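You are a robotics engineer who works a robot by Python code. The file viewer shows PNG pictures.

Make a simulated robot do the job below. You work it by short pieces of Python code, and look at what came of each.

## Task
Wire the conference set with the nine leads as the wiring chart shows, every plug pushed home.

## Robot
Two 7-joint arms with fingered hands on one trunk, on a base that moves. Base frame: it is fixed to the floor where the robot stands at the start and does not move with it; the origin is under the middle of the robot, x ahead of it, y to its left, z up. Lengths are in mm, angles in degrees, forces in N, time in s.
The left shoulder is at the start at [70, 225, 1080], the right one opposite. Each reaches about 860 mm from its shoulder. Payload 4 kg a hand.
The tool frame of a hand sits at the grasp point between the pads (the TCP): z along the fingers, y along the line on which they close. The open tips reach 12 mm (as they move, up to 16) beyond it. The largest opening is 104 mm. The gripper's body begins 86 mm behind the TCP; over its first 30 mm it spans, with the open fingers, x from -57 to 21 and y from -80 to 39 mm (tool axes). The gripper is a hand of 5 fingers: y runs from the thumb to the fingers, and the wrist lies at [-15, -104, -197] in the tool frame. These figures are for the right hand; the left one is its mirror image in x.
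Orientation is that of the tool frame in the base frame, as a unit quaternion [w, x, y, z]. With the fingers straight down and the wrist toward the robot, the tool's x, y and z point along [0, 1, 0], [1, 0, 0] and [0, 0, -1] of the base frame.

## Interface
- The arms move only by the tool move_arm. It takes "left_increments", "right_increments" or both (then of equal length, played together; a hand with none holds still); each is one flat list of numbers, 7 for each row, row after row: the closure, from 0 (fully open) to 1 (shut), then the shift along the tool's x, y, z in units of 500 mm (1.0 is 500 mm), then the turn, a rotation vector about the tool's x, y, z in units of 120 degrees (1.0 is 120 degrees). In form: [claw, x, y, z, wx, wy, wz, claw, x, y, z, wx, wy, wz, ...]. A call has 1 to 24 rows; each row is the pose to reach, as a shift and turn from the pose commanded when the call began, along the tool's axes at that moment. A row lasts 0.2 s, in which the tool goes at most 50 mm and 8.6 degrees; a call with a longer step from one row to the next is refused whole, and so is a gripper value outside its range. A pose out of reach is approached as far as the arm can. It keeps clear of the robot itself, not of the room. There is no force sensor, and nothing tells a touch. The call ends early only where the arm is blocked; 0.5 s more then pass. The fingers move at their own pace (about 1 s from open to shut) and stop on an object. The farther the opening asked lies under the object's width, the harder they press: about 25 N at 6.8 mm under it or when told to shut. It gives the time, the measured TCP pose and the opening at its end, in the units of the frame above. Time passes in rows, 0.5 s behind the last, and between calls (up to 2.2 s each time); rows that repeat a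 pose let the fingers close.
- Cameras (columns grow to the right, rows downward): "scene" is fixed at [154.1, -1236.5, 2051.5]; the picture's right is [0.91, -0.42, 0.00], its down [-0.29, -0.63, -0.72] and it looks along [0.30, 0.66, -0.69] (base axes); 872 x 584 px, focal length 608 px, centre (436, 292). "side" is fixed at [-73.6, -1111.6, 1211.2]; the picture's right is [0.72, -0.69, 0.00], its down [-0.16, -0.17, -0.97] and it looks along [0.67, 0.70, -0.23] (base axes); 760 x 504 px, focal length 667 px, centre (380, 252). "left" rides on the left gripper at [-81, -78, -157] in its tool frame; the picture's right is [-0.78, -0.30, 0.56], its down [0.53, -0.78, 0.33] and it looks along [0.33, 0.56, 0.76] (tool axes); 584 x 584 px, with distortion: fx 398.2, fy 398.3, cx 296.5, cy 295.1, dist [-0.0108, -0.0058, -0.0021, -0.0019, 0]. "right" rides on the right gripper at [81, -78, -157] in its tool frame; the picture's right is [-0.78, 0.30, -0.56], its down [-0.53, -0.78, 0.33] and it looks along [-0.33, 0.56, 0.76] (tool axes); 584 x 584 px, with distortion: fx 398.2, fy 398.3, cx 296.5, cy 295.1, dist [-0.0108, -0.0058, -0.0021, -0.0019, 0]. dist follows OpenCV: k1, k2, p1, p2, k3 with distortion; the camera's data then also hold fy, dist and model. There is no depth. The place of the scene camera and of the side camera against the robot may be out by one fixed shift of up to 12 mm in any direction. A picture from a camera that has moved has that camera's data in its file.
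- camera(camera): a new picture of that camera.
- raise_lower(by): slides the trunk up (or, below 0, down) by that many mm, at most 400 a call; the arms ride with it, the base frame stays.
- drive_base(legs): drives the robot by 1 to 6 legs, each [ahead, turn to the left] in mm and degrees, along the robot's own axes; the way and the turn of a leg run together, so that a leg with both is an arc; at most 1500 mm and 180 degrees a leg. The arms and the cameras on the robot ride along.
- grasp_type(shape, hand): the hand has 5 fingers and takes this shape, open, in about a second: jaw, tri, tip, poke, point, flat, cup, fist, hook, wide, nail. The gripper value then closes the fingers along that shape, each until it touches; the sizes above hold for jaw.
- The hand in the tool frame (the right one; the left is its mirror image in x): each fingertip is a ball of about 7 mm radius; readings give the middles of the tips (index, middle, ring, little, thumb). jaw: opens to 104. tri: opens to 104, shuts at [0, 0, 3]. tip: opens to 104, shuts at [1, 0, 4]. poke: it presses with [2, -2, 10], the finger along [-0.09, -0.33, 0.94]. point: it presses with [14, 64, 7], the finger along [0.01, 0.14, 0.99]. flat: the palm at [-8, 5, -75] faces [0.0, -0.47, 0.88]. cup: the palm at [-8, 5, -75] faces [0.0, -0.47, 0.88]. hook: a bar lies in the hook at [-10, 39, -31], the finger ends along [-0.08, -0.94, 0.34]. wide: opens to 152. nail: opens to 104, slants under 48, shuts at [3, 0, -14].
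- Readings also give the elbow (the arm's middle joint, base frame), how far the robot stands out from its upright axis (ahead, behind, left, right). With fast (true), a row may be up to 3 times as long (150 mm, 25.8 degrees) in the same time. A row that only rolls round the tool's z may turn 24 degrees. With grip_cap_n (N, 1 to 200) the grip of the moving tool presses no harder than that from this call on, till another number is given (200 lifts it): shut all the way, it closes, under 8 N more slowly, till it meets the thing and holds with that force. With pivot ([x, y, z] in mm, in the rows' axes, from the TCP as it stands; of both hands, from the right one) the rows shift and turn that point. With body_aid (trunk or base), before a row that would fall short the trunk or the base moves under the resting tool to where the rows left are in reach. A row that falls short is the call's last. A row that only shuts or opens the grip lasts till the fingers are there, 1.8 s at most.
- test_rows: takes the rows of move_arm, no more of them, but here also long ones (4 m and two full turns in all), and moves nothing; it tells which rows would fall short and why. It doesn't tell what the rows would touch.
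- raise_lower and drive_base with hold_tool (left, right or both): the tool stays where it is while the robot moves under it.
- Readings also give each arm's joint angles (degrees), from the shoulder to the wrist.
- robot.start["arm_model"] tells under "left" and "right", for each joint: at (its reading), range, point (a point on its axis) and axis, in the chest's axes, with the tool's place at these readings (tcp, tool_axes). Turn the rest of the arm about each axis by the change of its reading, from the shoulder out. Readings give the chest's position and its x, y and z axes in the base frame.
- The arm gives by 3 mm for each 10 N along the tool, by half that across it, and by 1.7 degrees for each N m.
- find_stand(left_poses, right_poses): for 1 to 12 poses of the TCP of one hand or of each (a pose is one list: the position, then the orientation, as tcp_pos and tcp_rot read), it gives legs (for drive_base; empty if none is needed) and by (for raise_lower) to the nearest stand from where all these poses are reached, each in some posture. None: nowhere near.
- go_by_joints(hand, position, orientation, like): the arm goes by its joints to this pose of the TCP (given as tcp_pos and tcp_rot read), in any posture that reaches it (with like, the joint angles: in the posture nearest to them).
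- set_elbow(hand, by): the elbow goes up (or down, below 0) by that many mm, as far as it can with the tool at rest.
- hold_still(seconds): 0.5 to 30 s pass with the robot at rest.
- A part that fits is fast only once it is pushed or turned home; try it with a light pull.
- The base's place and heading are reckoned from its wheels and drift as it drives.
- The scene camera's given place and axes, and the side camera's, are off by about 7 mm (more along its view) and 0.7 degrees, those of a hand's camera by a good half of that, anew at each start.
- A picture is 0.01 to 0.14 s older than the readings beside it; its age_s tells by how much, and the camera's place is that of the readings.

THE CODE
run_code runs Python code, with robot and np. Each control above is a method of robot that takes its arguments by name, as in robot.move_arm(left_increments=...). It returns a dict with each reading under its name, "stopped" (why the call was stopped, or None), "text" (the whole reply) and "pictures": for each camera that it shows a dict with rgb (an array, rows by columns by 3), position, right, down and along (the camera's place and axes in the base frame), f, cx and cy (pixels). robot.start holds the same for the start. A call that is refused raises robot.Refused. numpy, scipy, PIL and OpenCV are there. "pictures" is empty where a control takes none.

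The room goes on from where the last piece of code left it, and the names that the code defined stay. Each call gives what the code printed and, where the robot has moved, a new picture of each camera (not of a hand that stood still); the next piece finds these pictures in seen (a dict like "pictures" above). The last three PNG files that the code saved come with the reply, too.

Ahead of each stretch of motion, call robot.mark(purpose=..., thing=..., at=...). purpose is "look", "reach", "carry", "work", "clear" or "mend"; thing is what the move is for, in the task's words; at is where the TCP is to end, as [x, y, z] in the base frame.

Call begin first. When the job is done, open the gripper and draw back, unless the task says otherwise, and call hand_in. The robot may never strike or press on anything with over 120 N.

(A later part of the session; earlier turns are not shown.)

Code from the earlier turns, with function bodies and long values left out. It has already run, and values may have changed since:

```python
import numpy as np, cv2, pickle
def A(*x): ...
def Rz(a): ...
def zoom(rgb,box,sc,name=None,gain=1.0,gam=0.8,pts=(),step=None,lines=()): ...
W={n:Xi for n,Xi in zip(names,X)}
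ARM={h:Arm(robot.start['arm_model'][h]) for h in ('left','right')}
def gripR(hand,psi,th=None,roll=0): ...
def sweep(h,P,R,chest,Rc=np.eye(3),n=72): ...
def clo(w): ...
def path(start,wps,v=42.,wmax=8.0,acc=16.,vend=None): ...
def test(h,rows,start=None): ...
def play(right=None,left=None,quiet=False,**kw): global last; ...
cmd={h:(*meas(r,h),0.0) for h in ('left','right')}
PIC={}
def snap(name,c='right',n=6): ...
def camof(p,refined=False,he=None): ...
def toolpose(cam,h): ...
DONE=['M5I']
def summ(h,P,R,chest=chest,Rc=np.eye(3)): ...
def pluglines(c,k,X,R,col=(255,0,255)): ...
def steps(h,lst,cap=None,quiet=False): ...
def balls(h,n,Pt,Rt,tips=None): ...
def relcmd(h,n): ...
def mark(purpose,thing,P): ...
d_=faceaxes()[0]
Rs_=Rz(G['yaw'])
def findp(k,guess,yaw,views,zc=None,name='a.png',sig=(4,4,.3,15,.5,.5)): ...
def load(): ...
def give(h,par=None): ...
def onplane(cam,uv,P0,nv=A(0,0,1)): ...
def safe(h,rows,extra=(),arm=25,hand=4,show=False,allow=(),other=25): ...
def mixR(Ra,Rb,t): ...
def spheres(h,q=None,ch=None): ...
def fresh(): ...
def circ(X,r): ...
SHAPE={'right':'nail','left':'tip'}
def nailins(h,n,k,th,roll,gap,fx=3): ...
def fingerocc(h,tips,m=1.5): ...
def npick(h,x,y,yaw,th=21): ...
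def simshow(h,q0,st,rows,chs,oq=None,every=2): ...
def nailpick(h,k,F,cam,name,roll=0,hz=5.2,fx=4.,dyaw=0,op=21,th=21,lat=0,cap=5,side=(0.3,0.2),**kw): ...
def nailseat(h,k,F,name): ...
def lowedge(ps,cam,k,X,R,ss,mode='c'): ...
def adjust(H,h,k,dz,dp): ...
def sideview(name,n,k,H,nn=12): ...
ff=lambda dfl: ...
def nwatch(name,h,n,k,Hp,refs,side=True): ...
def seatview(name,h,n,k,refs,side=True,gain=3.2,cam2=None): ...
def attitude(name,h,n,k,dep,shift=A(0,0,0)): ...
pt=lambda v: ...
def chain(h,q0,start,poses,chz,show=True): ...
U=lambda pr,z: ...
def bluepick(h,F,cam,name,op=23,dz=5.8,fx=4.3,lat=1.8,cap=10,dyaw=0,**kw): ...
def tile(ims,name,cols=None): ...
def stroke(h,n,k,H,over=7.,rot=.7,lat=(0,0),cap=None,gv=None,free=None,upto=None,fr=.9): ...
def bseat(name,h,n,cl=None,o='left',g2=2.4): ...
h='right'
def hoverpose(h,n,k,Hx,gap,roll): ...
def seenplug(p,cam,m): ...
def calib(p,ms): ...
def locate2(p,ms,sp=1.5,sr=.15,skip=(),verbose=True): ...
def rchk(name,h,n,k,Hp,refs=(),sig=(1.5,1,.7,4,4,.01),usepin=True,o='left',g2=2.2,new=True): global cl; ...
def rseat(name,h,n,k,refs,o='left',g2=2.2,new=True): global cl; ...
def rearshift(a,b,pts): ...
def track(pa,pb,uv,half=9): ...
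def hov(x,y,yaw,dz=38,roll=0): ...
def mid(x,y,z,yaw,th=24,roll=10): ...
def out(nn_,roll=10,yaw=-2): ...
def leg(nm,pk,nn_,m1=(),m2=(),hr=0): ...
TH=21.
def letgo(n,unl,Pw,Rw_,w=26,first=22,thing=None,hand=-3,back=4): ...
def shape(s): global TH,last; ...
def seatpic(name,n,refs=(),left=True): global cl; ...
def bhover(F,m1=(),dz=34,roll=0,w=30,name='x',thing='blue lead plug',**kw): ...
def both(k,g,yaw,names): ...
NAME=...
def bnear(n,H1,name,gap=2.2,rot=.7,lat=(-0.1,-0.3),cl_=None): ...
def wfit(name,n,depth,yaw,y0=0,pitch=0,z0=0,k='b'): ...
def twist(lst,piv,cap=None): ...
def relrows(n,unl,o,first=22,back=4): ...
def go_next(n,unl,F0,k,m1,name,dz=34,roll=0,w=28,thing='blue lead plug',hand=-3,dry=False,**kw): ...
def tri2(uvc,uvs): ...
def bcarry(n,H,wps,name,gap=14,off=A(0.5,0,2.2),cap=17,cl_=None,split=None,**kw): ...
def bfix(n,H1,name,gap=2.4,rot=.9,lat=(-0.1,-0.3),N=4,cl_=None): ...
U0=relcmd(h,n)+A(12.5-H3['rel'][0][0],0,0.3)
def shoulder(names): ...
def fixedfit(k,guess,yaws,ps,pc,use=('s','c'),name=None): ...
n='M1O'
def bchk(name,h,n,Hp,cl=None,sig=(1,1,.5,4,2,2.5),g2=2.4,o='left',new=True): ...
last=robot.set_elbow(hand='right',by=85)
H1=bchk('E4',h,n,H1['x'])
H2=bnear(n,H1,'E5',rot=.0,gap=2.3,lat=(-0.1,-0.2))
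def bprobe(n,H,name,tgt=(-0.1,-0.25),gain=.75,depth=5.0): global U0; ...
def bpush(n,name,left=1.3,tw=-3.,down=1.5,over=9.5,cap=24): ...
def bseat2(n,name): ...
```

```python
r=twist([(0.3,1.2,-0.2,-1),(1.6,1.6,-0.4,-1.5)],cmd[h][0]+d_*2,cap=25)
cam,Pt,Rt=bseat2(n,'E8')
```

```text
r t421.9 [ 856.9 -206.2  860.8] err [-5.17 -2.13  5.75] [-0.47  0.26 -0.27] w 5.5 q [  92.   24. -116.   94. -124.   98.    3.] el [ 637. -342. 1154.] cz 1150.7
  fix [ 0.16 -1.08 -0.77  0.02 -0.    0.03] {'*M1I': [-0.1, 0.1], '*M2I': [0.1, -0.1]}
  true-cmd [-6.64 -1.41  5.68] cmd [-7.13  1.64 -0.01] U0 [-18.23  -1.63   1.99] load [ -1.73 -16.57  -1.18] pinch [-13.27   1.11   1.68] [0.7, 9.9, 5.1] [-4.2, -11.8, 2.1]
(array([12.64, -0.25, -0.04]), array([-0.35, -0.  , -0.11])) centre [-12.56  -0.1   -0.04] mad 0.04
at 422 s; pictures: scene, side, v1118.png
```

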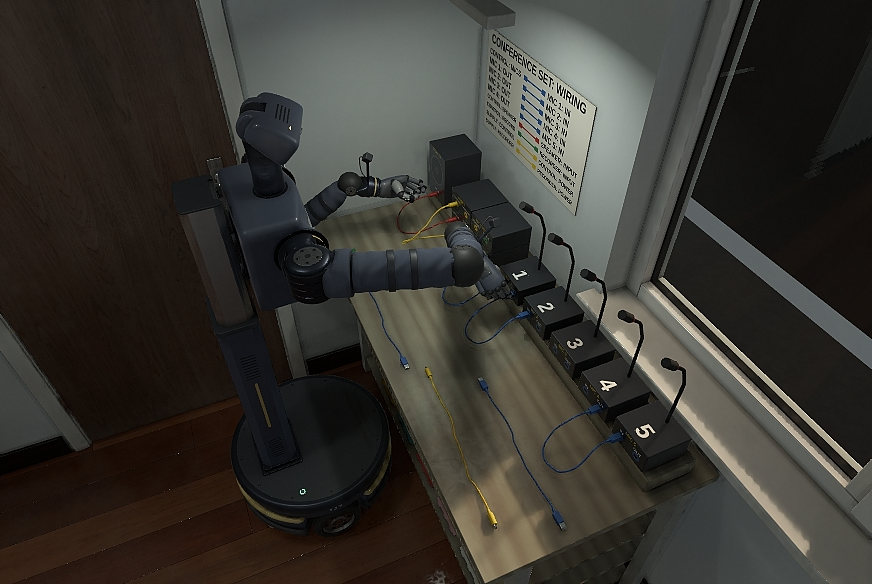

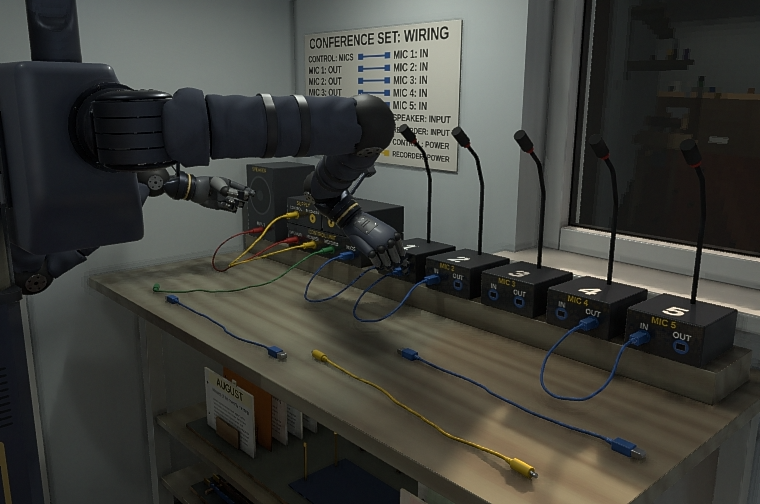

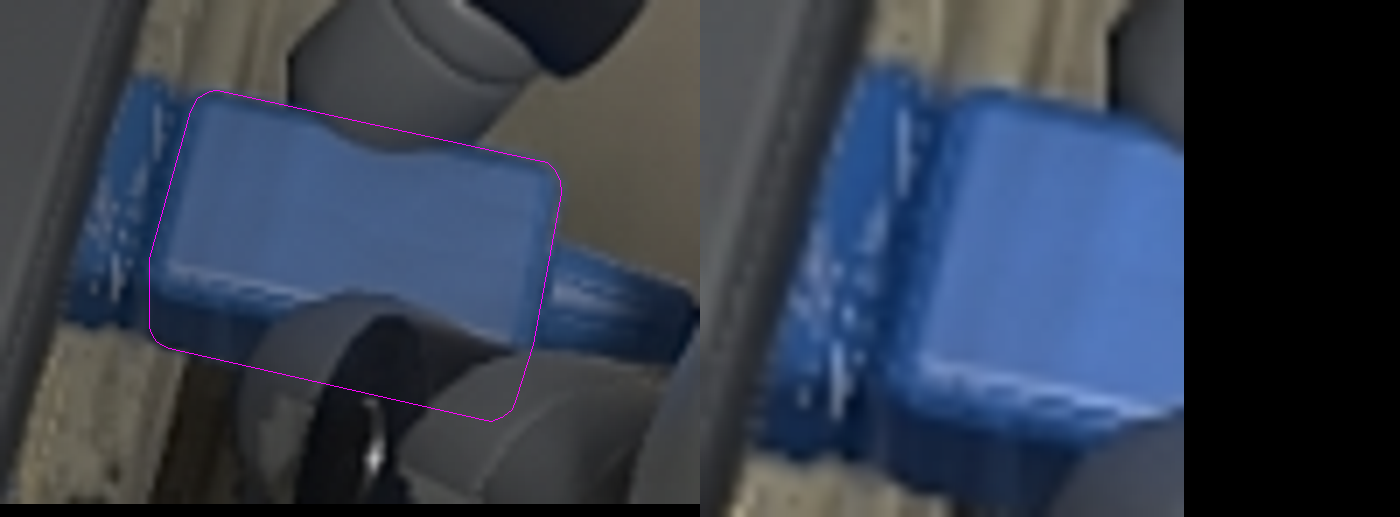

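```python
DONE.append('M1O')
ps=snap('E8s','side',10); pc=snap('E8c','scene',10)
Fg=fixedfit('g',(542,230),(45,60,75),ps,pc)
print(Fg['x'])
pE=PIC['E1']; cE=camof(pE,True); print('E1 rear',onplane(cE,A(2,155),A(540,220,788)),'front',onplane(cE,A(4,128),A(540,240,788)))
th0=TH; TH=21.
def sw(h,P,R,ch,Rc):
    S=sweep(h,P,R,ch,Rc); return [(s[0],np.round(s[1]).astype(int).tolist(),np.round(s[2]).astype(int).tolist() if np.ndim(s[2]) else s[2],round(s[3])) for s in S if s[1][5]>0 and s[1][1]<90 and s[3]>4]
for back in (0,100,150,200):
    for hd in (0,12):
        for cz in (1110,1150):
            ch=A(258.6-back,1,cz); l=sw('right',*npick('right',542,230,57),ch,Rz(hd))
            l2=[x for x in l if x[1][1]>-12]
            print(back,hd,cz,summ('right',*npick('right',542,230,57),ch,Rz(hd)),'| j2 ok:',[x[0] for x in l2],l2[len(l2)//2][1:] if l2 else '')
TH=th0
```

```text
[542.8 233.6 788.3  59.6] mad 0.15
   [543.1 233.2 788.3  62.5] mad 0.13
   [543.3 232.6 788.3  65.2] mad 0.10
[543.33 232.56 788.33  65.21   0.    -0.  ]
E1 rear [541.81 215.61 788.  ] front [554.25 250.48 788.  ]
0 0 1110  | j2 ok: [] 
0 0 1150  | j2 ok: [] 
0 12 1110  | j2 ok: [] 
0 12 1150 pos 0..0 | neg 0..0 | j2 ok: [] 
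100 0 1110  | j2 ok: [] 
100 0 1150  | j2 ok: [] 
100 12 1110 pos 10..10 80..110 | neg 10..10 80..100 | j2 ok: [np.float64(80.0)] ([69, -11, -102, 94, -145, 109, -24], [547, -61, 991], 6)
100 12 1150 pos 5..25 70..105 | neg 5..30 60..95 | j2 ok: [np.float64(70.0), np.float64(75.0), np.float64(80.0)] ([62, -11, -103, 90, -153, 107, -26], [532, -67, 996], 8)
150 0 1110  | j2 ok: [] 
150 0 1150  | j2 ok: [] 
150 12 1110 pos 10..20 70..120 | neg 10..35 55..115 | j2 ok: [np.float64(70.0), np.float64(75.0), np.float64(80.0), np.float64(85.0), np.float64(90.0), np.float64(95.0)] ([73, -9, -102, 89, -143, 102, -28], [510, -74, 1010], 13)
150 12 1150 pos 5..20 70..115 | neg 5..110 | j2 ok: [np.float64(70.0), np.float64(75.0), np.float64(80.0), np.float64(85.0), np.float64(90.0), np.float64(95.0)] ([69, -9, -106, 85, -146, 98, -27], [502, -72, 1030], 14)
200 0 1110  | j2 ok: [] 
200 0 1150  | j2 ok: [] 
200 12 1110 pos 10..20 70..130 | neg 10..130 | j2 ok: [np.float64(70.0), np.float64(75.0), np.float64(80.0), np.float64(85.0), np.float64(90.0), np.float64(95.0), np.float64(100.0), np.float64(105.0), np.float64(110.0)] ([76, -7, -104, 83, -141, 95, -32], [469, -81, 1027], 16)
200 12 1150 pos 10..20 70..125 | neg 10..125 | j2 ok: [np.float64(70.0), np.float64(75.0), np.float64(80.0), np.float64(85.0), np.float64(90.0), np.float64(95.0), np.float64(100.0), np.float64(105.0)] ([72, -8, -107, 79, -143, 91, -31], [461, -77, 1046], 15)
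at 422 s; pictures: v1119.png
```

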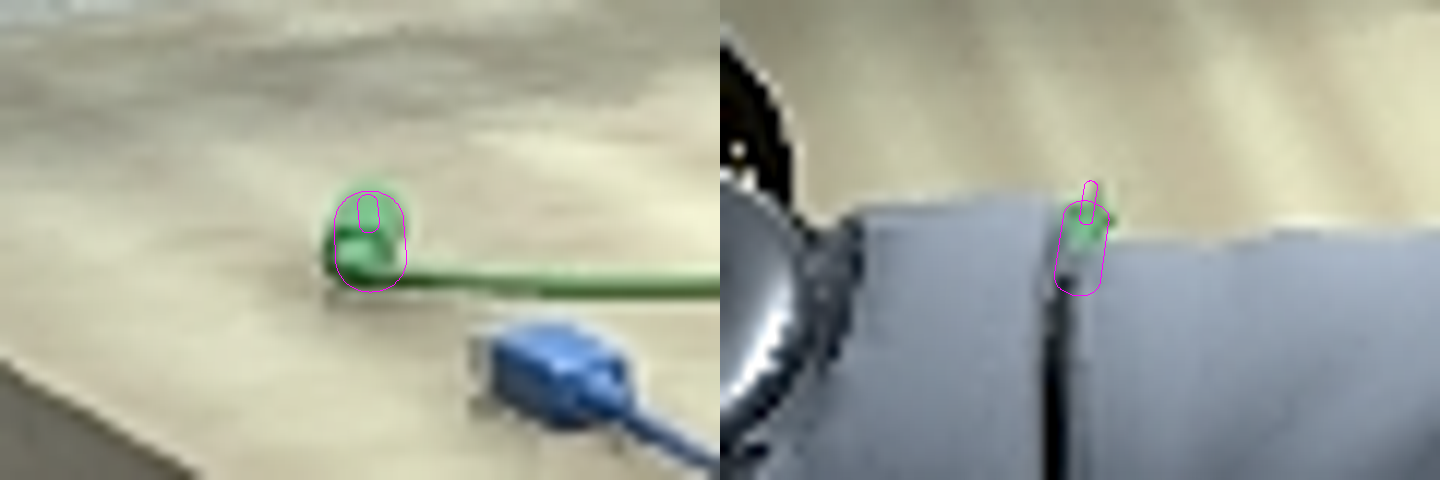

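```python
TH=21.; SHAPE[h]='nail'
ch=A(258.6,1,1150)
def rep(P,R,ch=ch):
    l=sw('right',P,R,ch,np.eye(3)); l2=[x for x in l if x[1][1]>-12]; o=[]
    for x in l2[::max(1,len(l2)//3)]:
        S,r=spheres('right',np.array(x[1],float),ch); So,ro=spheres('left',None,ch); D=(np.linalg.norm(S[:,None]-So[None],axis=2)-r[:,None]-ro[None]).min()
        o.append((int(x[0]),x[1],round(D)))
    return o
for x,y,yaw in ((545,233,110),(545,233,140),(522,228,140),(550,205,140),(570,190,140),(590,170,135),(560,150,125),(560,150,110),(590,100,120)):
    print((x,y,yaw),rep(*npick('right',x,y,yaw)))
TH=32.; SHAPE[h]='tip'
pts=[(5,162),(50,166),(105,165),(150,173),(200,177),(250,171),(300,164),(340,141),(380,109),(420,82),(445,66)]
print(np.round([onplane(cE,A(*u),A(600,100,784)) for u in pts]))
zoom(pE['rgb'],(0,90,160,250),6,fresh(),1.8,step=20)
```

```text
(545, 233, 110) [(85, [69, -10, -114, 105, -159, 73, -59], 8)]
(545, 233, 140) [(20, [21, -4, -67, 102, -159, 71, -149], 46), (50, [43, 1, -86, 102, -151, 61, -126], 45), (80, [65, -1, -106, 102, -147, 48, -101], 47), (110, [86, -11, -124, 102, -151, 36, -70], 46)]
(522, 228, 140) [(25, [24, -2, -72, 105, -160, 71, -142], 48), (50, [43, 1, -88, 105, -153, 63, -122], 47), (75, [62, -1, -105, 105, -150, 53, -101], 49), (100, [79, -8, -119, 105, -152, 43, -77], 49)]
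(550, 205, 140) [(15, [16, -2, -61, 106, -159, 74, -156], 73), (50, [42, 6, -84, 106, -150, 61, -128], 70), (85, [69, 2, -109, 106, -148, 46, -98], 70), (120, [92, -11, -130, 106, -159, 33, -57], 71)]
(570, 190, 140) [(10, [13, -4, -54, 106, -159, 76, -163], 79), (45, [38, 7, -78, 106, -148, 63, -136], 78), (80, [65, 7, -104, 106, -145, 47, -107], 81), (115, [89, -5, -127, 106, -156, 32, -67], 80)]
(590, 170, 135) [(10, [13, -2, -52, 108, -160, 76, -161], 89), (45, [37, 10, -76, 108, -150, 63, -133], 89), (80, [65, 11, -103, 108, -147, 48, -104], 92), (115, [89, -1, -127, 108, -158, 34, -64], 91)]
(560, 150, 125) []
(560, 150, 110) [(120, [93, -11, -133, 118, -160, 62, -29], 88)]
(590, 100, 120) []
[[541. 212. 784.]
 [567. 188. 784.]
 [602. 166. 784.]
 [626. 137. 784.]
 [656. 111. 784.]
 [693.  94. 784.]
 [733.  78. 784.]
 [784.  82. 784.]
 [854.  99. 784.]
 [931. 111. 784.]
 [985. 119. 784.]]
at 422 s; pictures: v1120.png
```

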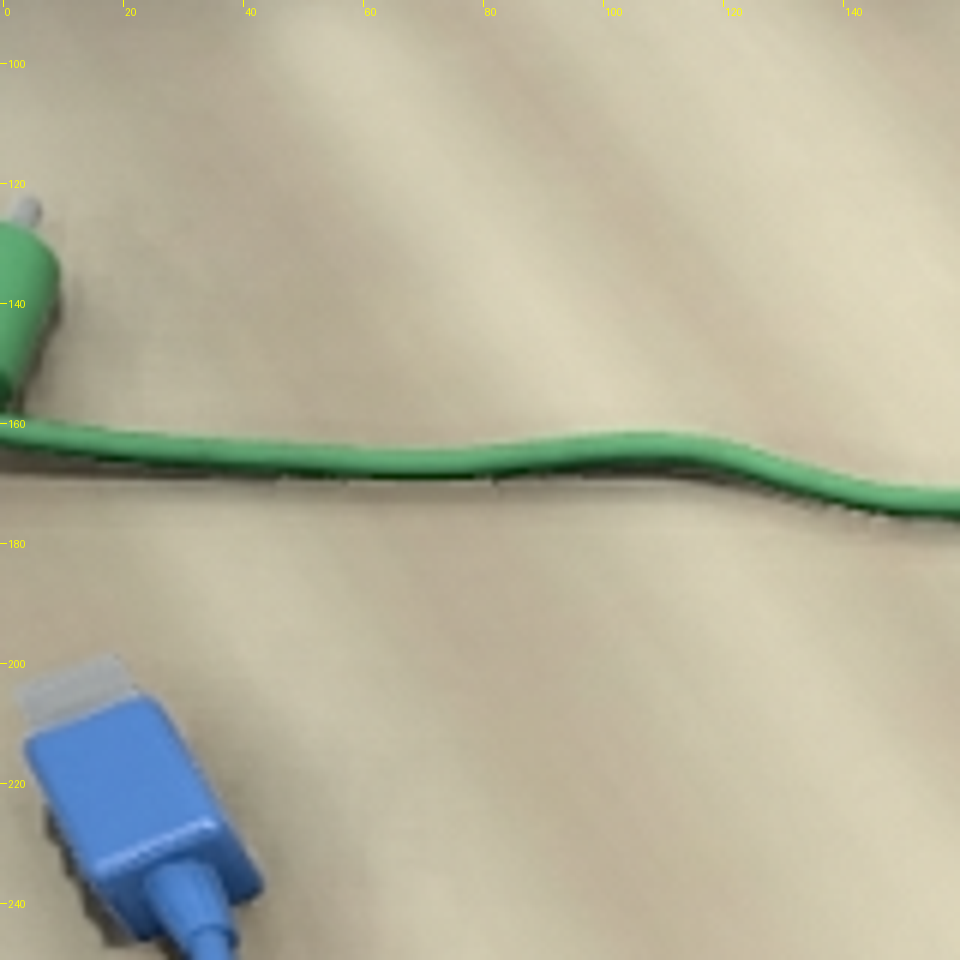

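```python
TH=21.; SHAPE[h]='nail'
def nh(x,y,yaw,dz=36,roll=0): P,R=npick(h,x,y,yaw); return (P+A(0,0,dz),gripR(h,yaw,21,roll))
def m(x,y,z,yaw,roll=0,th=21): return (A(x,y,z),gripR(h,yaw,th,roll))
q0=last['right_joint angles']
print('Y2a',rep(*npick(h,560,-313,85)),summ(h,*npick(h,560,-313,85),ch))
for cz in (1150,):
  for m2 in ([m(575,-200,815,85),m(600,20,850,60,8),m(700,90,905,25,18)],[m(575,-200,815,75),m(590,80,850,55,8),m(700,105,905,25,18)]):
    seq=[('out',[m(790,-215,905,8,3)]),('Y2a hov',[m(670,-280,880,50),nh(560,-313,85)]),('Y2a',[npick(h,560,-313,85)]),('SUPR hov',[nh(560,-313,85,15)]+m2+[nailins(h,'SUPR','y',21,25,30)]),('SUPR',[nailins(h,'SUPR','y',21,25,-9)]),
     ('out',[m(790,80,965,-5,22)]),('Y2b hov',[m(690,-60,900,-60,12),nh(625,-165,-118)]),('Y2b',[npick(h,625,-165,-118)]),('RECP hov',[nh(625,-165,-118,20),m(680,-90,890,-60,12),nailins(h,'RECP','y',21,20,30)]),('RECP',[nailins(h,'RECP','y',21,20,-9)]),
     ('out',[m(780,40,960,15,15)]),('Ga hov',[m(660,110,900,80,5),nh(525,228,138)]),('Ga',[npick(h,525,228,138)]),('RECI hov',[nh(525,228,138,25),m(640,90,880,80,5),m(740,-15,915,25,15),nailins(h,'RECI','g',21,15,30)]),('RECI',[nailins(h,'RECI','g',21,15,-14)])]
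    chain(h,q0,cmd[h],seq,cz); print()
TH=32.; SHAPE[h]='tip'
```

```text
Y2a [(-120, [91, 3, 141, 134, 137, 97, 40], 393), (5, [-14, -11, 50, 134, -137, 97, 155], 357), (70, [-49, 36, 26, 134, -127, 50, -163], 439), (145, [161, 77, 134, 134, 143, 29, -34], 482)] pos -120..-100 -5..20 65..90 145..145 | neg -120..-100 -5..90 145..145
out       [ 101.   37. -115.  114. -118.   97.  -12.] el [ 599. -409. 1195.] err 0 m 18/18 step 8 j2min 25 {'mics': 10}
Y2a hov   [  94.  114. -136.  139. -146.   26. -118.] el [ 211. -532. 1127.] err 14 m 0/5 step 18 j2min 39 {}
Y2a       [  99.  109. -147.  134. -162.   23. -104.] el [ 234. -539. 1119.] err 0 m 0/0 step 9 j2min 109 {}
SUPR hov  [  93.   -8. -102.   69. -101.   90.    1.] el [ 652. -156. 1165.] err 39 m 0/15 step 129 j2min -8 {}
SUPR      [  92.  -11. -102.   58. -101.   88.   -7.] el [ 648. -142. 1159.] err 0 m 12/12 step 6 j2min -11 {'stack': 8}
out       [100.  -3. -98.  82. -96.  99.   8.] el [ 652. -186. 1205.] err 0 m 13/16 step 8 j2min -10 {'stack': 14}
Y2b hov   [  79.   34. -103.   94.  -64.   91.   93.] el [ 607. -391. 1089.] err 0 m 7/24 step 8 j2min -3 {}
Y2b       [  75.   32. -104.   90.  -66.   89.   90.] el [ 607. -383. 1072.] err 0 m 24/26 step 2 j2min 32 {}
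RECP hov  [  95.    1. -104.   80. -102.   93.    2.] el [ 658. -209. 1174.] err 0 m 8/22 step 9 j2min 1 {}
RECP      [  94.   -1. -104.   70. -103.   91.   -6.] el [ 657. -197. 1169.] err 0 m 22/22 step 5 j2min -1 {'stack': 8}
out       [ 103.    5. -102.   95. -101.   96.   -7.] el [ 652. -233. 1218.] err 0 m 19/19 step 9 j2min -1 {'stack': 14}
Ga hov    [  93.  -13. -123.  109. -151.   40.  -62.] el [ 647. -134. 1157.] err 0 m 10/10 step 6 j2min -13 {}
Ga        [  87.  -13. -126.  105. -156.   40.  -61.] el [ 645. -132. 1125.] err 0 m 8/8 step 3 j2min -13 {}
RECI hov  [  95.    9. -104.   90. -105.   97.    1.] el [ 656. -259. 1174.] err 0 m 9/18 step 7 j2min -13 {}
RECI      [  94.    7. -105.   79. -106.   94.   -7.] el [ 658. -246. 1171.] err 0 m 19/21 step 6 j2min 7 {'stack': 8}

out       [ 101.   37. -115.  114. -118.   97.  -12.] el [ 599. -409. 1195.] err 0 m 18/18 step 8 j2min 25 {'mics': 10}
Y2a hov   [  94.  114. -136.  139. -146.   26. -118.] el [ 211. -532. 1127.] err 14 m 0/5 step 18 j2min 39 {}
Y2a       [  99.  109. -147.  134. -162.   23. -104.] el [ 234. -539. 1119.] err 0 m 0/0 step 9 j2min 109 {}
SUPR hov  [  78.   -8.  -81.   69. -125.  104.   -5.] el [ 646. -158. 1087.] err 65 m 0/11 step 152 j2min -8 {'arm-table': 16}
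SUPR      [  80.  -11.  -81.   58. -125.  100.  -12.] el [ 645. -144. 1096.] err 0 m 12/12 step 6 j2min -11 {'stack': 8}
out       [  84.   -3.  -80.   82. -116.  115.    4.] el [ 655. -185. 1121.] err 0 m 0/0 step 8 j2min -10 {'stack': 14}
Y2b hov   [ 71.  35. -92.  94. -70.  98.  95.] el [ 596. -394. 1056.] err 0 m 0/17 step 10 j2min -3 {}
Y2b       [ 68.  33. -94.  90. -73.  95.  92.] el [ 594. -387. 1040.] err 0 m 18/20 step 2 j2min 33 {}
RECP hov  [  91.    2.  -99.   80. -107.   97.    0.] el [ 659. -214. 1152.] err 0 m 1/18 step 10 j2min 2 {}
RECP      [  91.   -1.  -99.   70. -108.   94.   -7.] el [ 658. -201. 1151.] err 0 m 19/21 step 5 j2min -1 {'stack': 8}
out       [  98.    6.  -97.   95. -106.  101.   -8.] el [ 656. -237. 1194.] err 0 m 14/14 step 9 j2min 0 {'stack': 14}
Ga hov    [  90.  -11. -120.  109. -149.   42.  -67.] el [ 649. -145. 1139.] err 0 m 12/12 step 6 j2min -11 {}
Ga        [  84.  -11. -123.  105. -154.   42.  -66.] el [ 646. -143. 1108.] err 0 m 10/10 step 3 j2min -11 {}
RECI hov  [  91.   10.  -99.   90. -110.  101.   -0.] el [ 657. -264. 1151.] err 0 m 11/14 step 7 j2min -11 {}
RECI      [  91.    8.  -99.   79. -111.   98.   -8.] el [ 658. -250. 1151.] err 0 m 14/17 step 6 j2min 8 {'stack': 8}
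at 422 s; pictures: none, as the robot has not moved
```

```python
TH=21.; SHAPE[h]='nail'
for yp in (85,):
  for m1,m2 in (([m(690,-290,880,45)],[m(610,-300,825,55),m(635,-190,850,15,5),m(640,-20,865,15,18),m(660,90,885,18,26)]),
             ([m(700,-330,880,50)],[m(620,-320,825,55),m(640,-200,850,5,5),m(625,-20,865,10,20),m(650,95,890,15,28)])):
    seq=[('out',[m(790,-215,905,8,3)]),('Y2a hov',m1+[nh(560,-313,yp,30)]),('Y2a',[npick(h,560,-313,yp)])]+[('w%d'%i,[w]) for i,w in enumerate([nh(562,-313,yp,15)]+m2)]+[('SUPR hov',[nailins(h,'SUPR','y',21,25,30)]),('SUPR',[nailins(h,'SUPR','y',21,25,-9)])]
    chain(h,q0,cmd[h],seq,1150)
    print(test(h,[(P,R,1.) for _,w in seq for P,R in w])); print()
TH=32.; SHAPE[h]='tip'
```

```text
out       [ 101.   37. -115.  114. -118.   97.  -12.] el [ 599. -409. 1195.] err 0 m 18/18 step 8 j2min 25 {'mics': 10}
Y2a hov   [  89.  111. -134.  138. -153.   24. -110.] el [ 224. -537. 1137.] err 1 m 0/6 step 15 j2min 39 {}
Y2a       [  98.  109. -147.  134. -163.   23. -104.] el [ 235. -539. 1119.] err 0 m 0/0 step 7 j2min 109 {}
w0        [  94.  109. -140.  136. -158.   23. -107.] el [ 232. -539. 1128.] err 0 m 4/6 step 3 j2min 109 {}
w1        [ 108.   94. -147.  144. -164.   59.  -63.] el [ 322. -554. 1130.] err 18 m 0/0 step 12 j2min 94 {}
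w2        [  94.   35. -124.  141. -128.  103.   13.] el [ 607. -401. 1160.] err 31 m 0/3 step 19 j2min 35 {}
w3        [  89.   13. -106.  127. -114.  100.   20.] el [ 654. -282. 1140.] err 0 m 3/15 step 5 j2min 13 {}
w4        [  88.    2.  -99.  111. -111.   95.   13.] el [ 659. -217. 1137.] err 0 m 15/20 step 5 j2min 2 {}
SUPR hov  [  89.   -8.  -97.   69. -107.   94.   -0.] el [ 653. -159. 1144.] err 0 m 15/15 step 10 j2min -8 {}
SUPR      [  89.  -10.  -97.   58. -108.   91.   -8.] el [ 649. -144. 1142.] err 0 m 13/13 step 6 j2min -10 {'stack': 8}
right hand would fall short: row 6, 7, 8, 9, 10, 11 (row 6: joint 3, 5 at its end (1 is at the shoulder); short by 37.0 mm and 18.0 degrees; another posture of the arm reaches the last pose; with body_aid the robot looks for a place from which the rows are in reach)

out       [ 101.   37. -115.  114. -118.   97.  -12.] el [ 599. -409. 1195.] err 0 m 18/18 step 8 j2min 25 {'mics': 10}
Y2a hov   [  92.  112. -136.  138. -151.   25. -113.] el [ 219. -535. 1132.] err 0 m 4/6 step 13 j2min 39 {}
Y2a       [  99.  109. -147.  134. -162.   23. -104.] el [ 234. -539. 1119.] err 0 m 0/0 step 7 j2min 109 {}
w0        [  94.  110. -140.  136. -158.   23. -107.] el [ 232. -539. 1128.] err 0 m 3/6 step 3 j2min 109 {}
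w1        [ 110.   98. -147.  143. -164.   57.  -67.] el [ 299. -552. 1122.] err 9 m 0/0 step 10 j2min 98 {}
w2        [  85.   38. -113.  138. -125.  111.   15.] el [ 597. -415. 1120.] err 21 m 0/4 step 19 j2min 38 {}
w3        [  80.   14. -100.  128. -117.  108.   24.] el [ 648. -287. 1093.] err 0 m 4/7 step 5 j2min 14 {}
w4        [  81.    2.  -93.  112. -115.  102.   15.] el [ 655. -217. 1099.] err 0 m 7/13 step 4 j2min 2 {}
SUPR hov  [  85.   -8.  -91.   69. -114.   98.   -2.] el [ 652. -161. 1122.] err 0 m 13/15 step 10 j2min -8 {}
SUPR      [  86.  -10.  -91.   58. -114.   95.   -9.] el [ 649. -145. 1125.] err 0 m 13/13 step 6 j2min -10 {'stack': 8}
right hand would fall short: row 6, 7, 8, 9, 10 (row 6: joint 3, 5 at its end (1 is at the shoulder); short by 32.0 mm and 15.0 degrees; another posture of the arm reaches the last pose; with body_aid the robot looks for a place from which the rows are in reach)
at 422 s; pictures: scene, side
```

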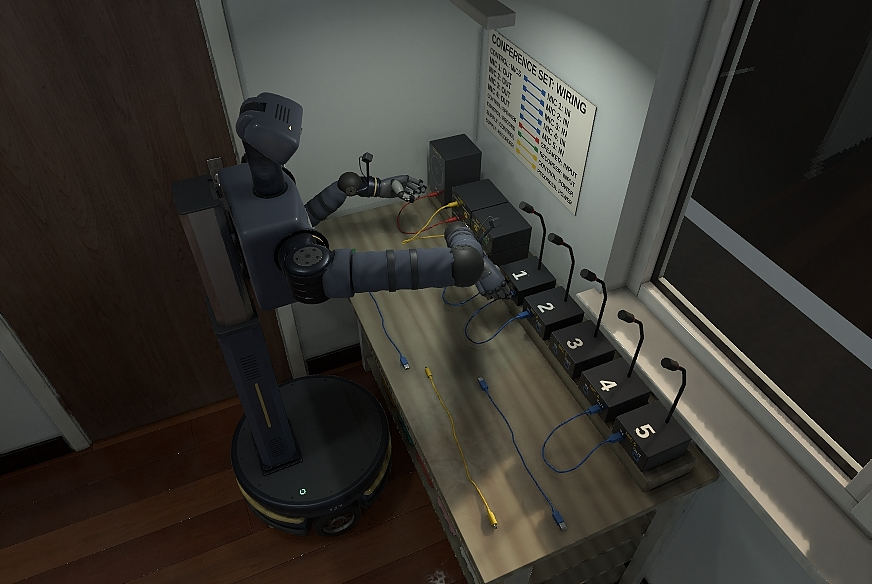

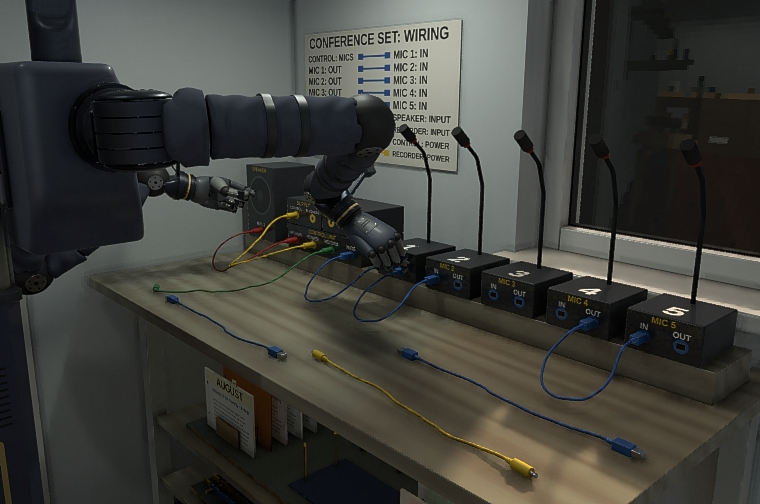

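```python
TH=21.; SHAPE[h]='nail'
a=ARM[h]; lo=np.array([r_[0] for r_ in robot.start['arm_model'][h]['range']]); hi=np.array([r_[1] for r_ in robot.start['arm_model'][h]['range']])
def bestq(P,R,cz):
    S=sweep(h,P,R,A(258.6,1,cz),np.eye(3),n=36); l=[s for s in S if s[1][5]>0 and s[1][0]>40 and s[1][2]<-60 and s[1][4]<0 and s[1][1]>-12]
    if not l: return None
    b=max(l,key=lambda s:s[3]); return round(b[3]),np.round(b[1]).astype(int).tolist()
for cz in (1150,1220):
    print('chest',cz,'pick',bestq(*npick(h,560,-313,85),cz))
    for (x,y,z,yaw) in ((590,-300,815,60),(610,-270,825,35),(615,-200,835,10),(610,-100,850,0),(610,0,860,0)):
        res=[(bestq(A(x,y,z),gripR(h,yaw,th,ro),cz),th,ro) for th in (5,21,38) for ro in (-20,0,20)]; res=[r_ for r_ in res if r_[0]]
        res.sort(key=lambda r_:-r_[0][0]); print('  ',(x,y,z,yaw),res[:3])
TH=32.; SHAPE[h]='tip'
```

```text
chest 1150 pick None
   (590, -300, 815, 60) [((8, [91, 105, -131, 136, -139, 28, -80]), 38, 20), ((5, [61, 85, -89, 139, -131, 70, -85]), 5, 20), ((5, [47, 95, -82, 139, -136, 46, -78]), 21, 20)]
   (610, -270, 825, 35) [((5, [54, 73, -77, 139, -130, 89, -56]), 5, 20)]
   (615, -200, 835, 10) [((11, [96, 30, -124, 133, -109, 102, 7]), 5, 0), ((9, [103, 4, -138, 124, -93, 100, 18]), 5, -20), ((7, [60, 54, -80, 137, -122, 108, -18]), 5, 20)]
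   (610, -100, 850, 0) [((23, [104, 6, -123, 120, -85, 92, 20]), 5, 0), ((18, [102, 1, -125, 126, -95, 96, 40]), 21, 0), ((13, [91, 28, -109, 131, -101, 93, 16]), 5, 20)]
   (610, 0, 860, 0) [((26, [100, 7, -112, 118, -89, 85, 21]), 5, 20), ((20, [99, 1, -113, 124, -100, 90, 43]), 21, 20), ((14, [104, -9, -118, 105, -76, 95, 19]), 5, 0)]
chest 1220 pick None
   (590, -300, 815, 60) [((13, [76, 78, -118, 131, -143, 60, -75]), 5, 20)]
   (610, -270, 825, 35) [((12, [65, 69, -103, 132, -139, 77, -49]), 5, 20), ((9, [81, 52, -131, 135, -153, 95, -23]), 5, 0), ((6, [71, 76, -119, 136, -158, 63, -31]), 21, 20)]
   (615, -200, 835, 10) [((17, [87, 27, -128, 126, -118, 98, 9]), 5, 0), ((13, [51, 52, -84, 131, -134, 101, -20]), 5, 20), ((12, [84, 25, -134, 132, -134, 103, 27]), 21, 0)]
   (610, -100, 850, 0) [((19, [84, 27, -115, 125, -112, 88, 16]), 5, 20), ((18, [89, 8, -123, 114, -97, 97, 21]), 5, 0), ((14, [94, -2, -133, 120, -103, 93, 42]), 21, 0)]
   (610, 0, 860, 0) [((27, [93, 4, -119, 114, -98, 80, 23]), 5, 20), ((22, [91, -1, -122, 118, -109, 86, 45]), 21, 20), ((14, [89, -9, -119, 100, -88, 98, 20]), 5, 0)]
at 422 s; pictures: none, as the robot has not moved
```

```python
TH=21.; SHAPE[h]='nail'
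for m2 in ([m(590,-305,815,66,20,15),m(625,-270,830,36,20,7),m(630,-190,842,8,10,5),m(618,-80,856,0,12,8),m(640,60,880,8,25,13)],
           [m(595,-310,815,66,22,18),m(640,-285,830,36,20,10),m(640,-190,842,5,10,7),m(622,-80,856,0,14,10),m(650,70,882,10,26,15)]):
    seq=[('out',[m(790,-215,905,8,3)]),('Y2a hov',[m(690,-290,880,45,10),nh(560,-313,85,30)]),('Y2a',[npick(h,560,-313,85)])]+[('w%d'%i,[w]) for i,w in enumerate([nh(562,-313,85,12,3)]+m2)]+[('SUPR hov',[nailins(h,'SUPR','y',21,25,30)]),('SUPR',[nailins(h,'SUPR','y',21,25,-9)])]
    chain(h,q0,cmd[h],seq,1150)
    print(test(h,[(P,R,1.) for _,w in seq for P,R in w])); print()
TH=32.; SHAPE[h]='tip'
def follow(pts,head,L,n=28):
    """plan view of a cord on the table that is drawn by its head"""
    c=np.array([pts[0]+(pts[1]-pts[0])*t for t in np.linspace(0,1,n+1)]); s=L/n
    for a_,b_ in zip(head[:-1],head[1:]):
        for t in np.linspace(0,1,40)[1:]:
            c[0]=a_+(b_-a_)*t; k=8
            v=c[k]-c[0]; d=np.linalg.norm(v)
            if d>k*s*.92: c[k]=c[0]+v/d*k*s*.92
            for i in range(k+1,n+1):
                v=c[i]-c[i-1]; d=np.linalg.norm(v)
                if d>s: c[i]=c[i-1]+v/d*s
    return c[8:]
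c=follow([A(560,-313),A(515,-731)],[A(560,-313),A(590,-305),A(625,-270),A(630,-190),A(618,-80),A(640,60),A(865,107)],420); print(np.round(c[::2]))
```

```text
out       [ 101.   37. -115.  114. -118.   97.  -12.] el [ 599. -409. 1195.] err 0 m 18/18 step 8 j2min 25 {'mics': 10}
Y2a hov   [  90.  111. -135.  138. -153.   24. -111.] el [ 223. -537. 1135.] err 0 m 3/6 step 12 j2min 39 {}
Y2a       [  97.  108. -146.  134. -164.   22. -102.] el [ 237. -540. 1122.] err 0 m 0/0 step 7 j2min 108 {}
w0        [  90.  106. -136.  136. -154.   24. -106.] el [ 249. -544. 1136.] err 0 m 5/8 step 5 j2min 106 {}
w1        [  95.   93. -125.  137. -130.   54.  -93.] el [ 326. -554. 1138.] err 0 m 6/7 step 9 j2min 93 {}
w2        [  96.   72. -122.  137. -126.   77.  -49.] el [ 450. -531. 1153.] err 0 m 5/7 step 12 j2min 72 {}
w3        [  91.   40. -113.  133. -111.  100.   -1.] el [ 593. -422. 1146.] err 0 m 6/11 step 14 j2min 40 {}
w4        [  87.   19. -104.  125. -100.  105.   20.] el [ 646. -314. 1129.] err 0 m 10/10 step 8 j2min 19 {}
w5        [  87.    5.  -97.  113. -104.   98.   17.] el [ 658. -232. 1129.] err 0 m 10/17 step 4 j2min 5 {}
SUPR hov  [  89.   -8.  -97.   69. -107.   94.   -0.] el [ 653. -159. 1144.] err 0 m 15/15 step 8 j2min -8 {}
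SUPR      [  89.  -10.  -97.   58. -108.   91.   -8.] el [ 649. -144. 1143.] err 0 m 13/13 step 6 j2min -10 {'stack': 8}
every row is in reach

out       [ 101.   37. -115.  114. -118.   97.  -12.] el [ 599. -409. 1195.] err 0 m 18/18 step 8 j2min 25 {'mics': 10}
Y2a hov   [  90.  111. -135.  138. -153.   24. -111.] el [ 223. -537. 1135.] err 0 m 3/6 step 12 j2min 39 {}
Y2a       [  97.  108. -146.  134. -164.   22. -102.] el [ 237. -540. 1122.] err 0 m 0/0 step 7 j2min 108 {}
w0        [  90.  106. -136.  136. -154.   24. -106.] el [ 249. -544. 1136.] err 0 m 5/8 step 5 j2min 106 {}
w1        [  93.   95. -123.  135. -124.   51.  -97.] el [ 319. -554. 1139.] err 0 m 7/9 step 8 j2min 95 {}
w2        [  95.   75. -120.  135. -128.   73.  -52.] el [ 430. -538. 1149.] err 0 m 8/9 step 13 j2min 75 {}
w3        [  89.   40. -111.  131. -111.  101.    1.] el [ 593. -422. 1141.] err 0 m 7/13 step 12 j2min 40 {}
w4        [  86.   21. -104.  126. -103.  105.   21.] el [ 643. -322. 1124.] err 0 m 10/10 step 7 j2min 21 {}
w5        [  86.    4.  -97.  112. -107.   98.   15.] el [ 658. -230. 1125.] err 0 m 10/17 step 4 j2min 4 {}
SUPR hov  [  89.   -8.  -96.   69. -108.   94.   -0.] el [ 653. -160. 1141.] err 0 m 15/15 step 10 j2min -8 {}
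SUPR      [  89.  -10.  -96.   58. -109.   92.   -8.] el [ 649. -145. 1140.] err 0 m 13/13 step 6 j2min -10 {'stack': 8}
every row is in reach

[[ 763.   65.]
 [ 736.   52.]
 [ 710.   37.]
 [ 686.   19.]
 [ 665.   -2.]
 [ 648.  -27.]
 [ 636.  -55.]
 [ 628.  -83.]
 [ 622. -113.]
 [ 618. -143.]
 [ 614. -172.]]
at 422 s; pictures: scene, side
```

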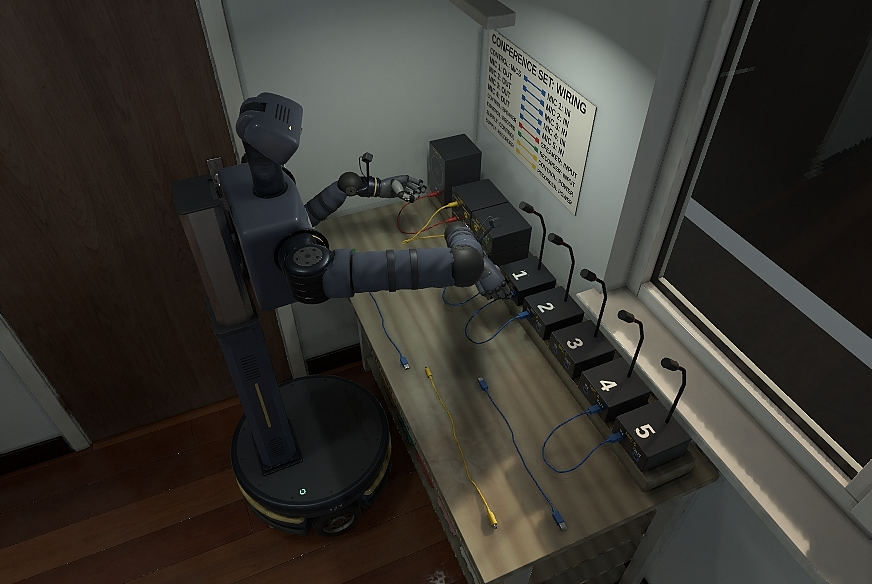

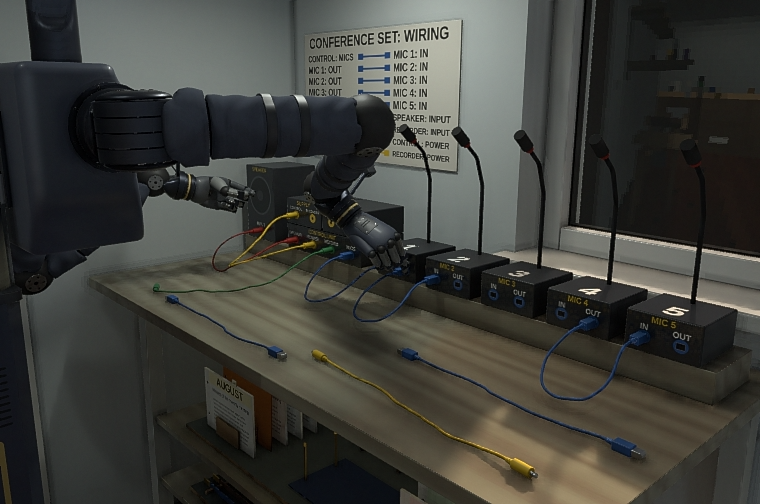

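```python
r=letgo('M1O',(-14.6,0.2,3.2),A(785,-222,905),gripR(h,10,22,6),w=26,thing='plug in MIC 1 OUT')
if r:
    shape('nail'); p,cam=seatpic('E9','M1O',['M1I','M2I'],left=False)
```

```text
9 rows; err 0.0 margin 14 end 22 step 8 q [ 102.   41. -115.  117. -120.   93.  -13.] elbow [ 582. -428. 1195.] {('mics', 'hand'): -1, ('plinth', 'hand'): 14, ('gooseneck', 'hand'): 36} other None | every row is in reach 
r t424.9 [ 786.  -221.4  908.8] err [1.  0.6 3.8] [-0.14  0.    0.27] w 28.4 q [ 102.   41. -115.  117. -120.   93.  -14.] el [ 587. -427. 1197.] cz 1153.6
  fix [-1.24 -0.13 -0.69 -0.03  0.02 -0.01] {'M2O': [-0.1, -0.1], 'M3I': [-0.0, 0.0], 'M3O': [-0.0, 0.0], '*M1I': [-0.1, 0.0], '*M2I': [0.1, -0.1]}
at 427 s; pictures: scene, right, side, v1121.png
```

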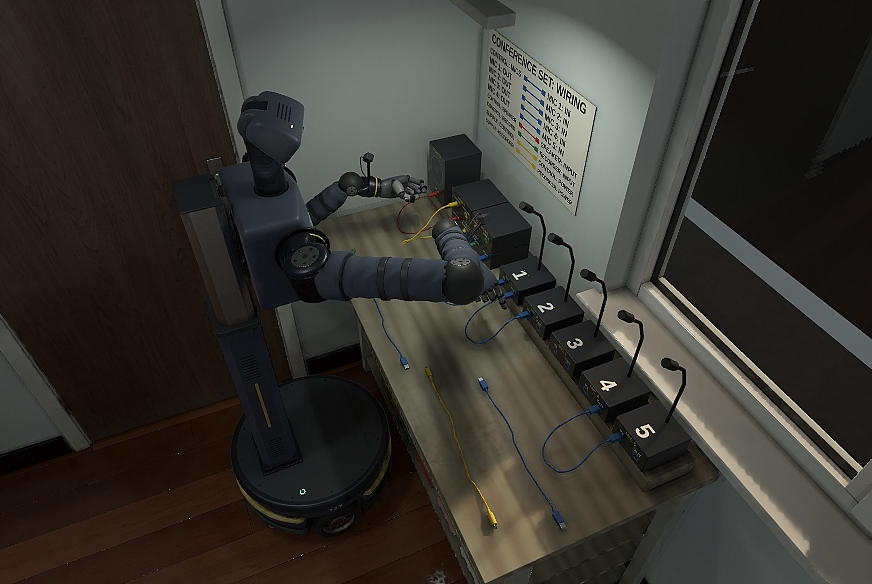

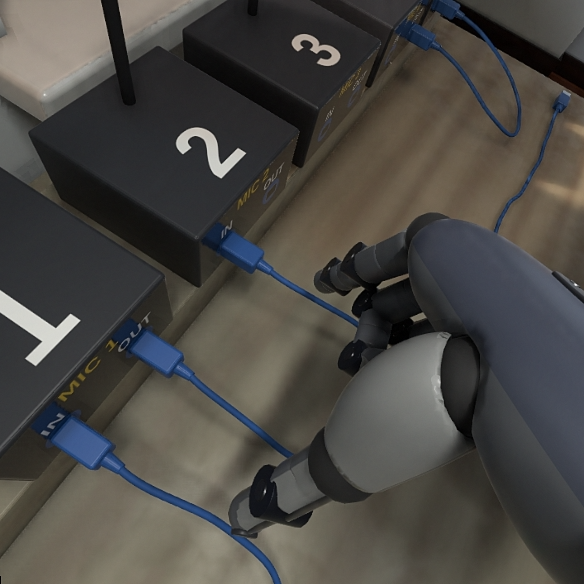

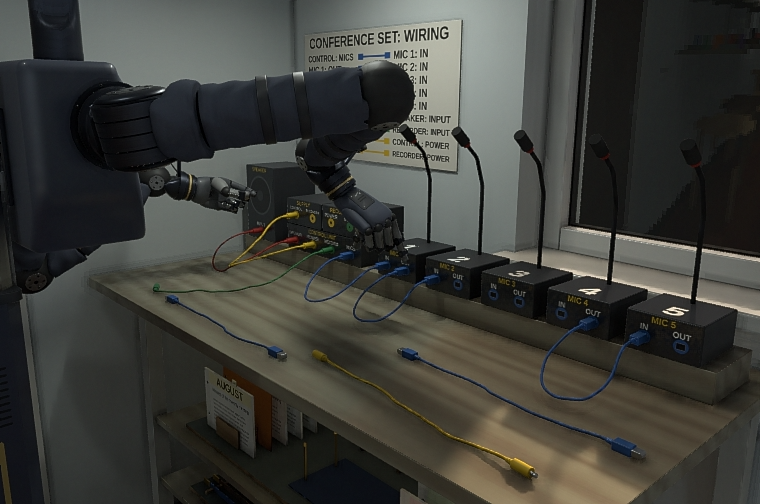

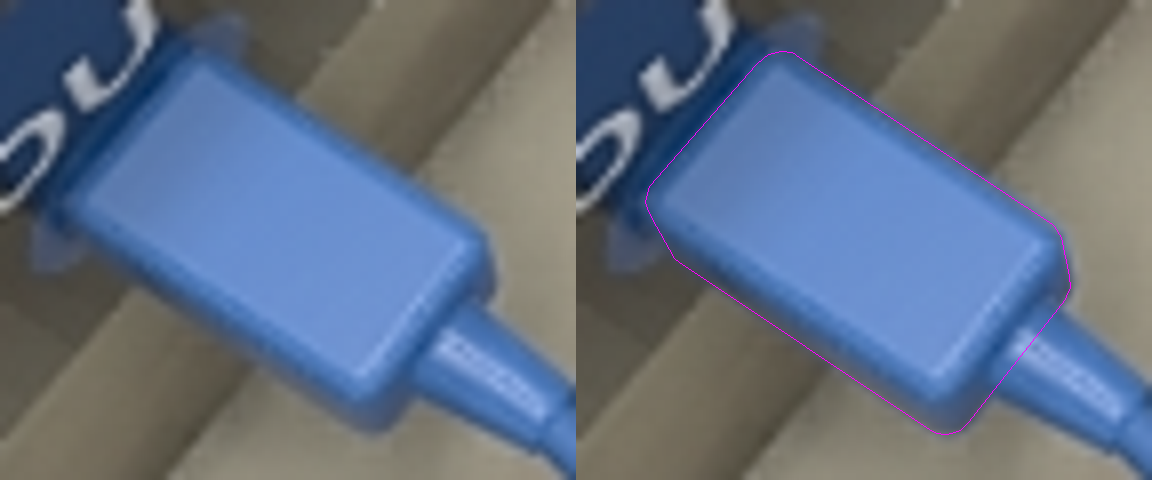

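```python
def nhover(k,F0,m1,name,dz=30,roll=0,w=26,thing='',**kw):
    Pg,Rg=npick(h,*F0); o=clo(w); Ph=Pg+Rz(F0[2])@A(-4,0,0)+A(0,0,dz)
    rows=path((cmd[h][0],cmd[h][1],o),[(a_,b_,o) for a_,b_ in m1]+[(Ph,gripR(h,F0[2],21,roll),o)],v=40)
    if not safe(h,rows,extra=[(Pg,Rg,o)],allow=('table',),**kw): return None
    mark('reach',thing,Ph); play(right=rows)
    p=snap(name,h,5); cam=locate2(p,[]); occ=fingerocc(h,np.array(last[h+'_fingertips']))
    return findp(k,A(F0[0],F0[1]),F0[2],[(p,cam,occ)],name=fresh()),cam,p
res=nhover('y',(560,-313,84.5),[m(680,-290,872,46,14)],'Y1',roll=3,thing='yellow lead plug')
if res: F,cam,p=res
```

```text
12 rows; err 14.3 margin 5 end 7 step 12 q [  91.  110. -134.  138. -145.   26. -115.] elbow [ 229. -539. 1138.] {('table', 'hand'): 4} other None | every row is in reach 
  NOT OK []
at 429 s; pictures: scene, side
```

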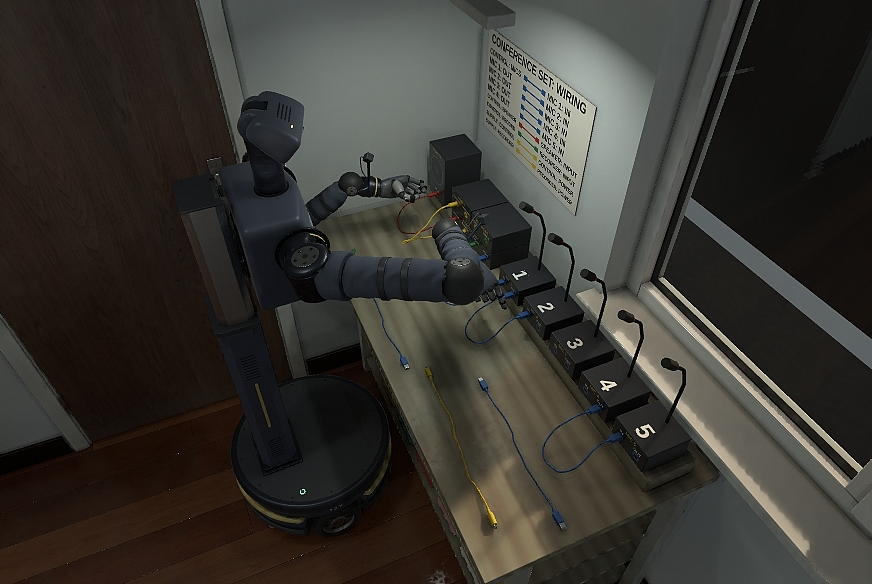

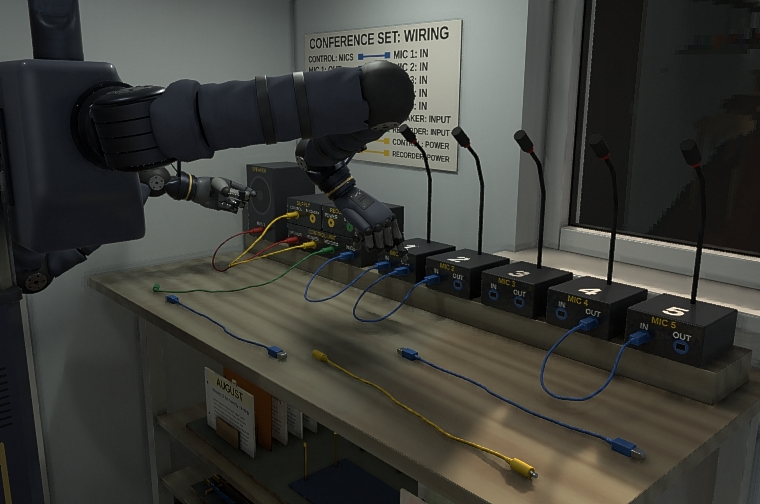

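```python
def nhover(k,F0,m1,name,dz=30,roll=0,w=26,thing='',**kw):
    Pg,Rg=npick(h,*F0); o=clo(w); Ph=Pg+Rz(F0[2])@A(-4,0,0)+A(0,0,dz); Rh=gripR(h,F0[2],21,roll)
    rows=path((cmd[h][0],cmd[h][1],o),[(a_,b_,o) for a_,b_ in m1]+[(Ph,Rh,o)],v=40)
    if not safe(h,rows,extra=[(Ph+(Pg-Ph)*t,mixR(Rh,Rg,t),o) for t in (.2,.4,.6,.8,1)],allow=('table',),**kw): return None
    mark('reach',thing,Ph); play(right=rows)
    p=snap(name,h,5); cam=locate2(p,[]); occ=fingerocc(h,np.array(last[h+'_fingertips']))
    return findp(k,A(F0[0],F0[1]),F0[2],[(p,cam,occ)],name=fresh()),cam,p
res=nhover('y',(560,-313,84.5),[m(680,-290,872,46,14)],'Y1',roll=3,thing='yellow lead plug')
if res: F,cam,p=res
```

```text
12 rows; err 3.1 margin 0 end 0 step 12 q [  91.  110. -134.  138. -145.   26. -115.] elbow [ 229. -539. 1138.] {('table', 'hand'): 0} other None | every row is in reach 
  NOT OK []
at 431 s; pictures: scene, side
```

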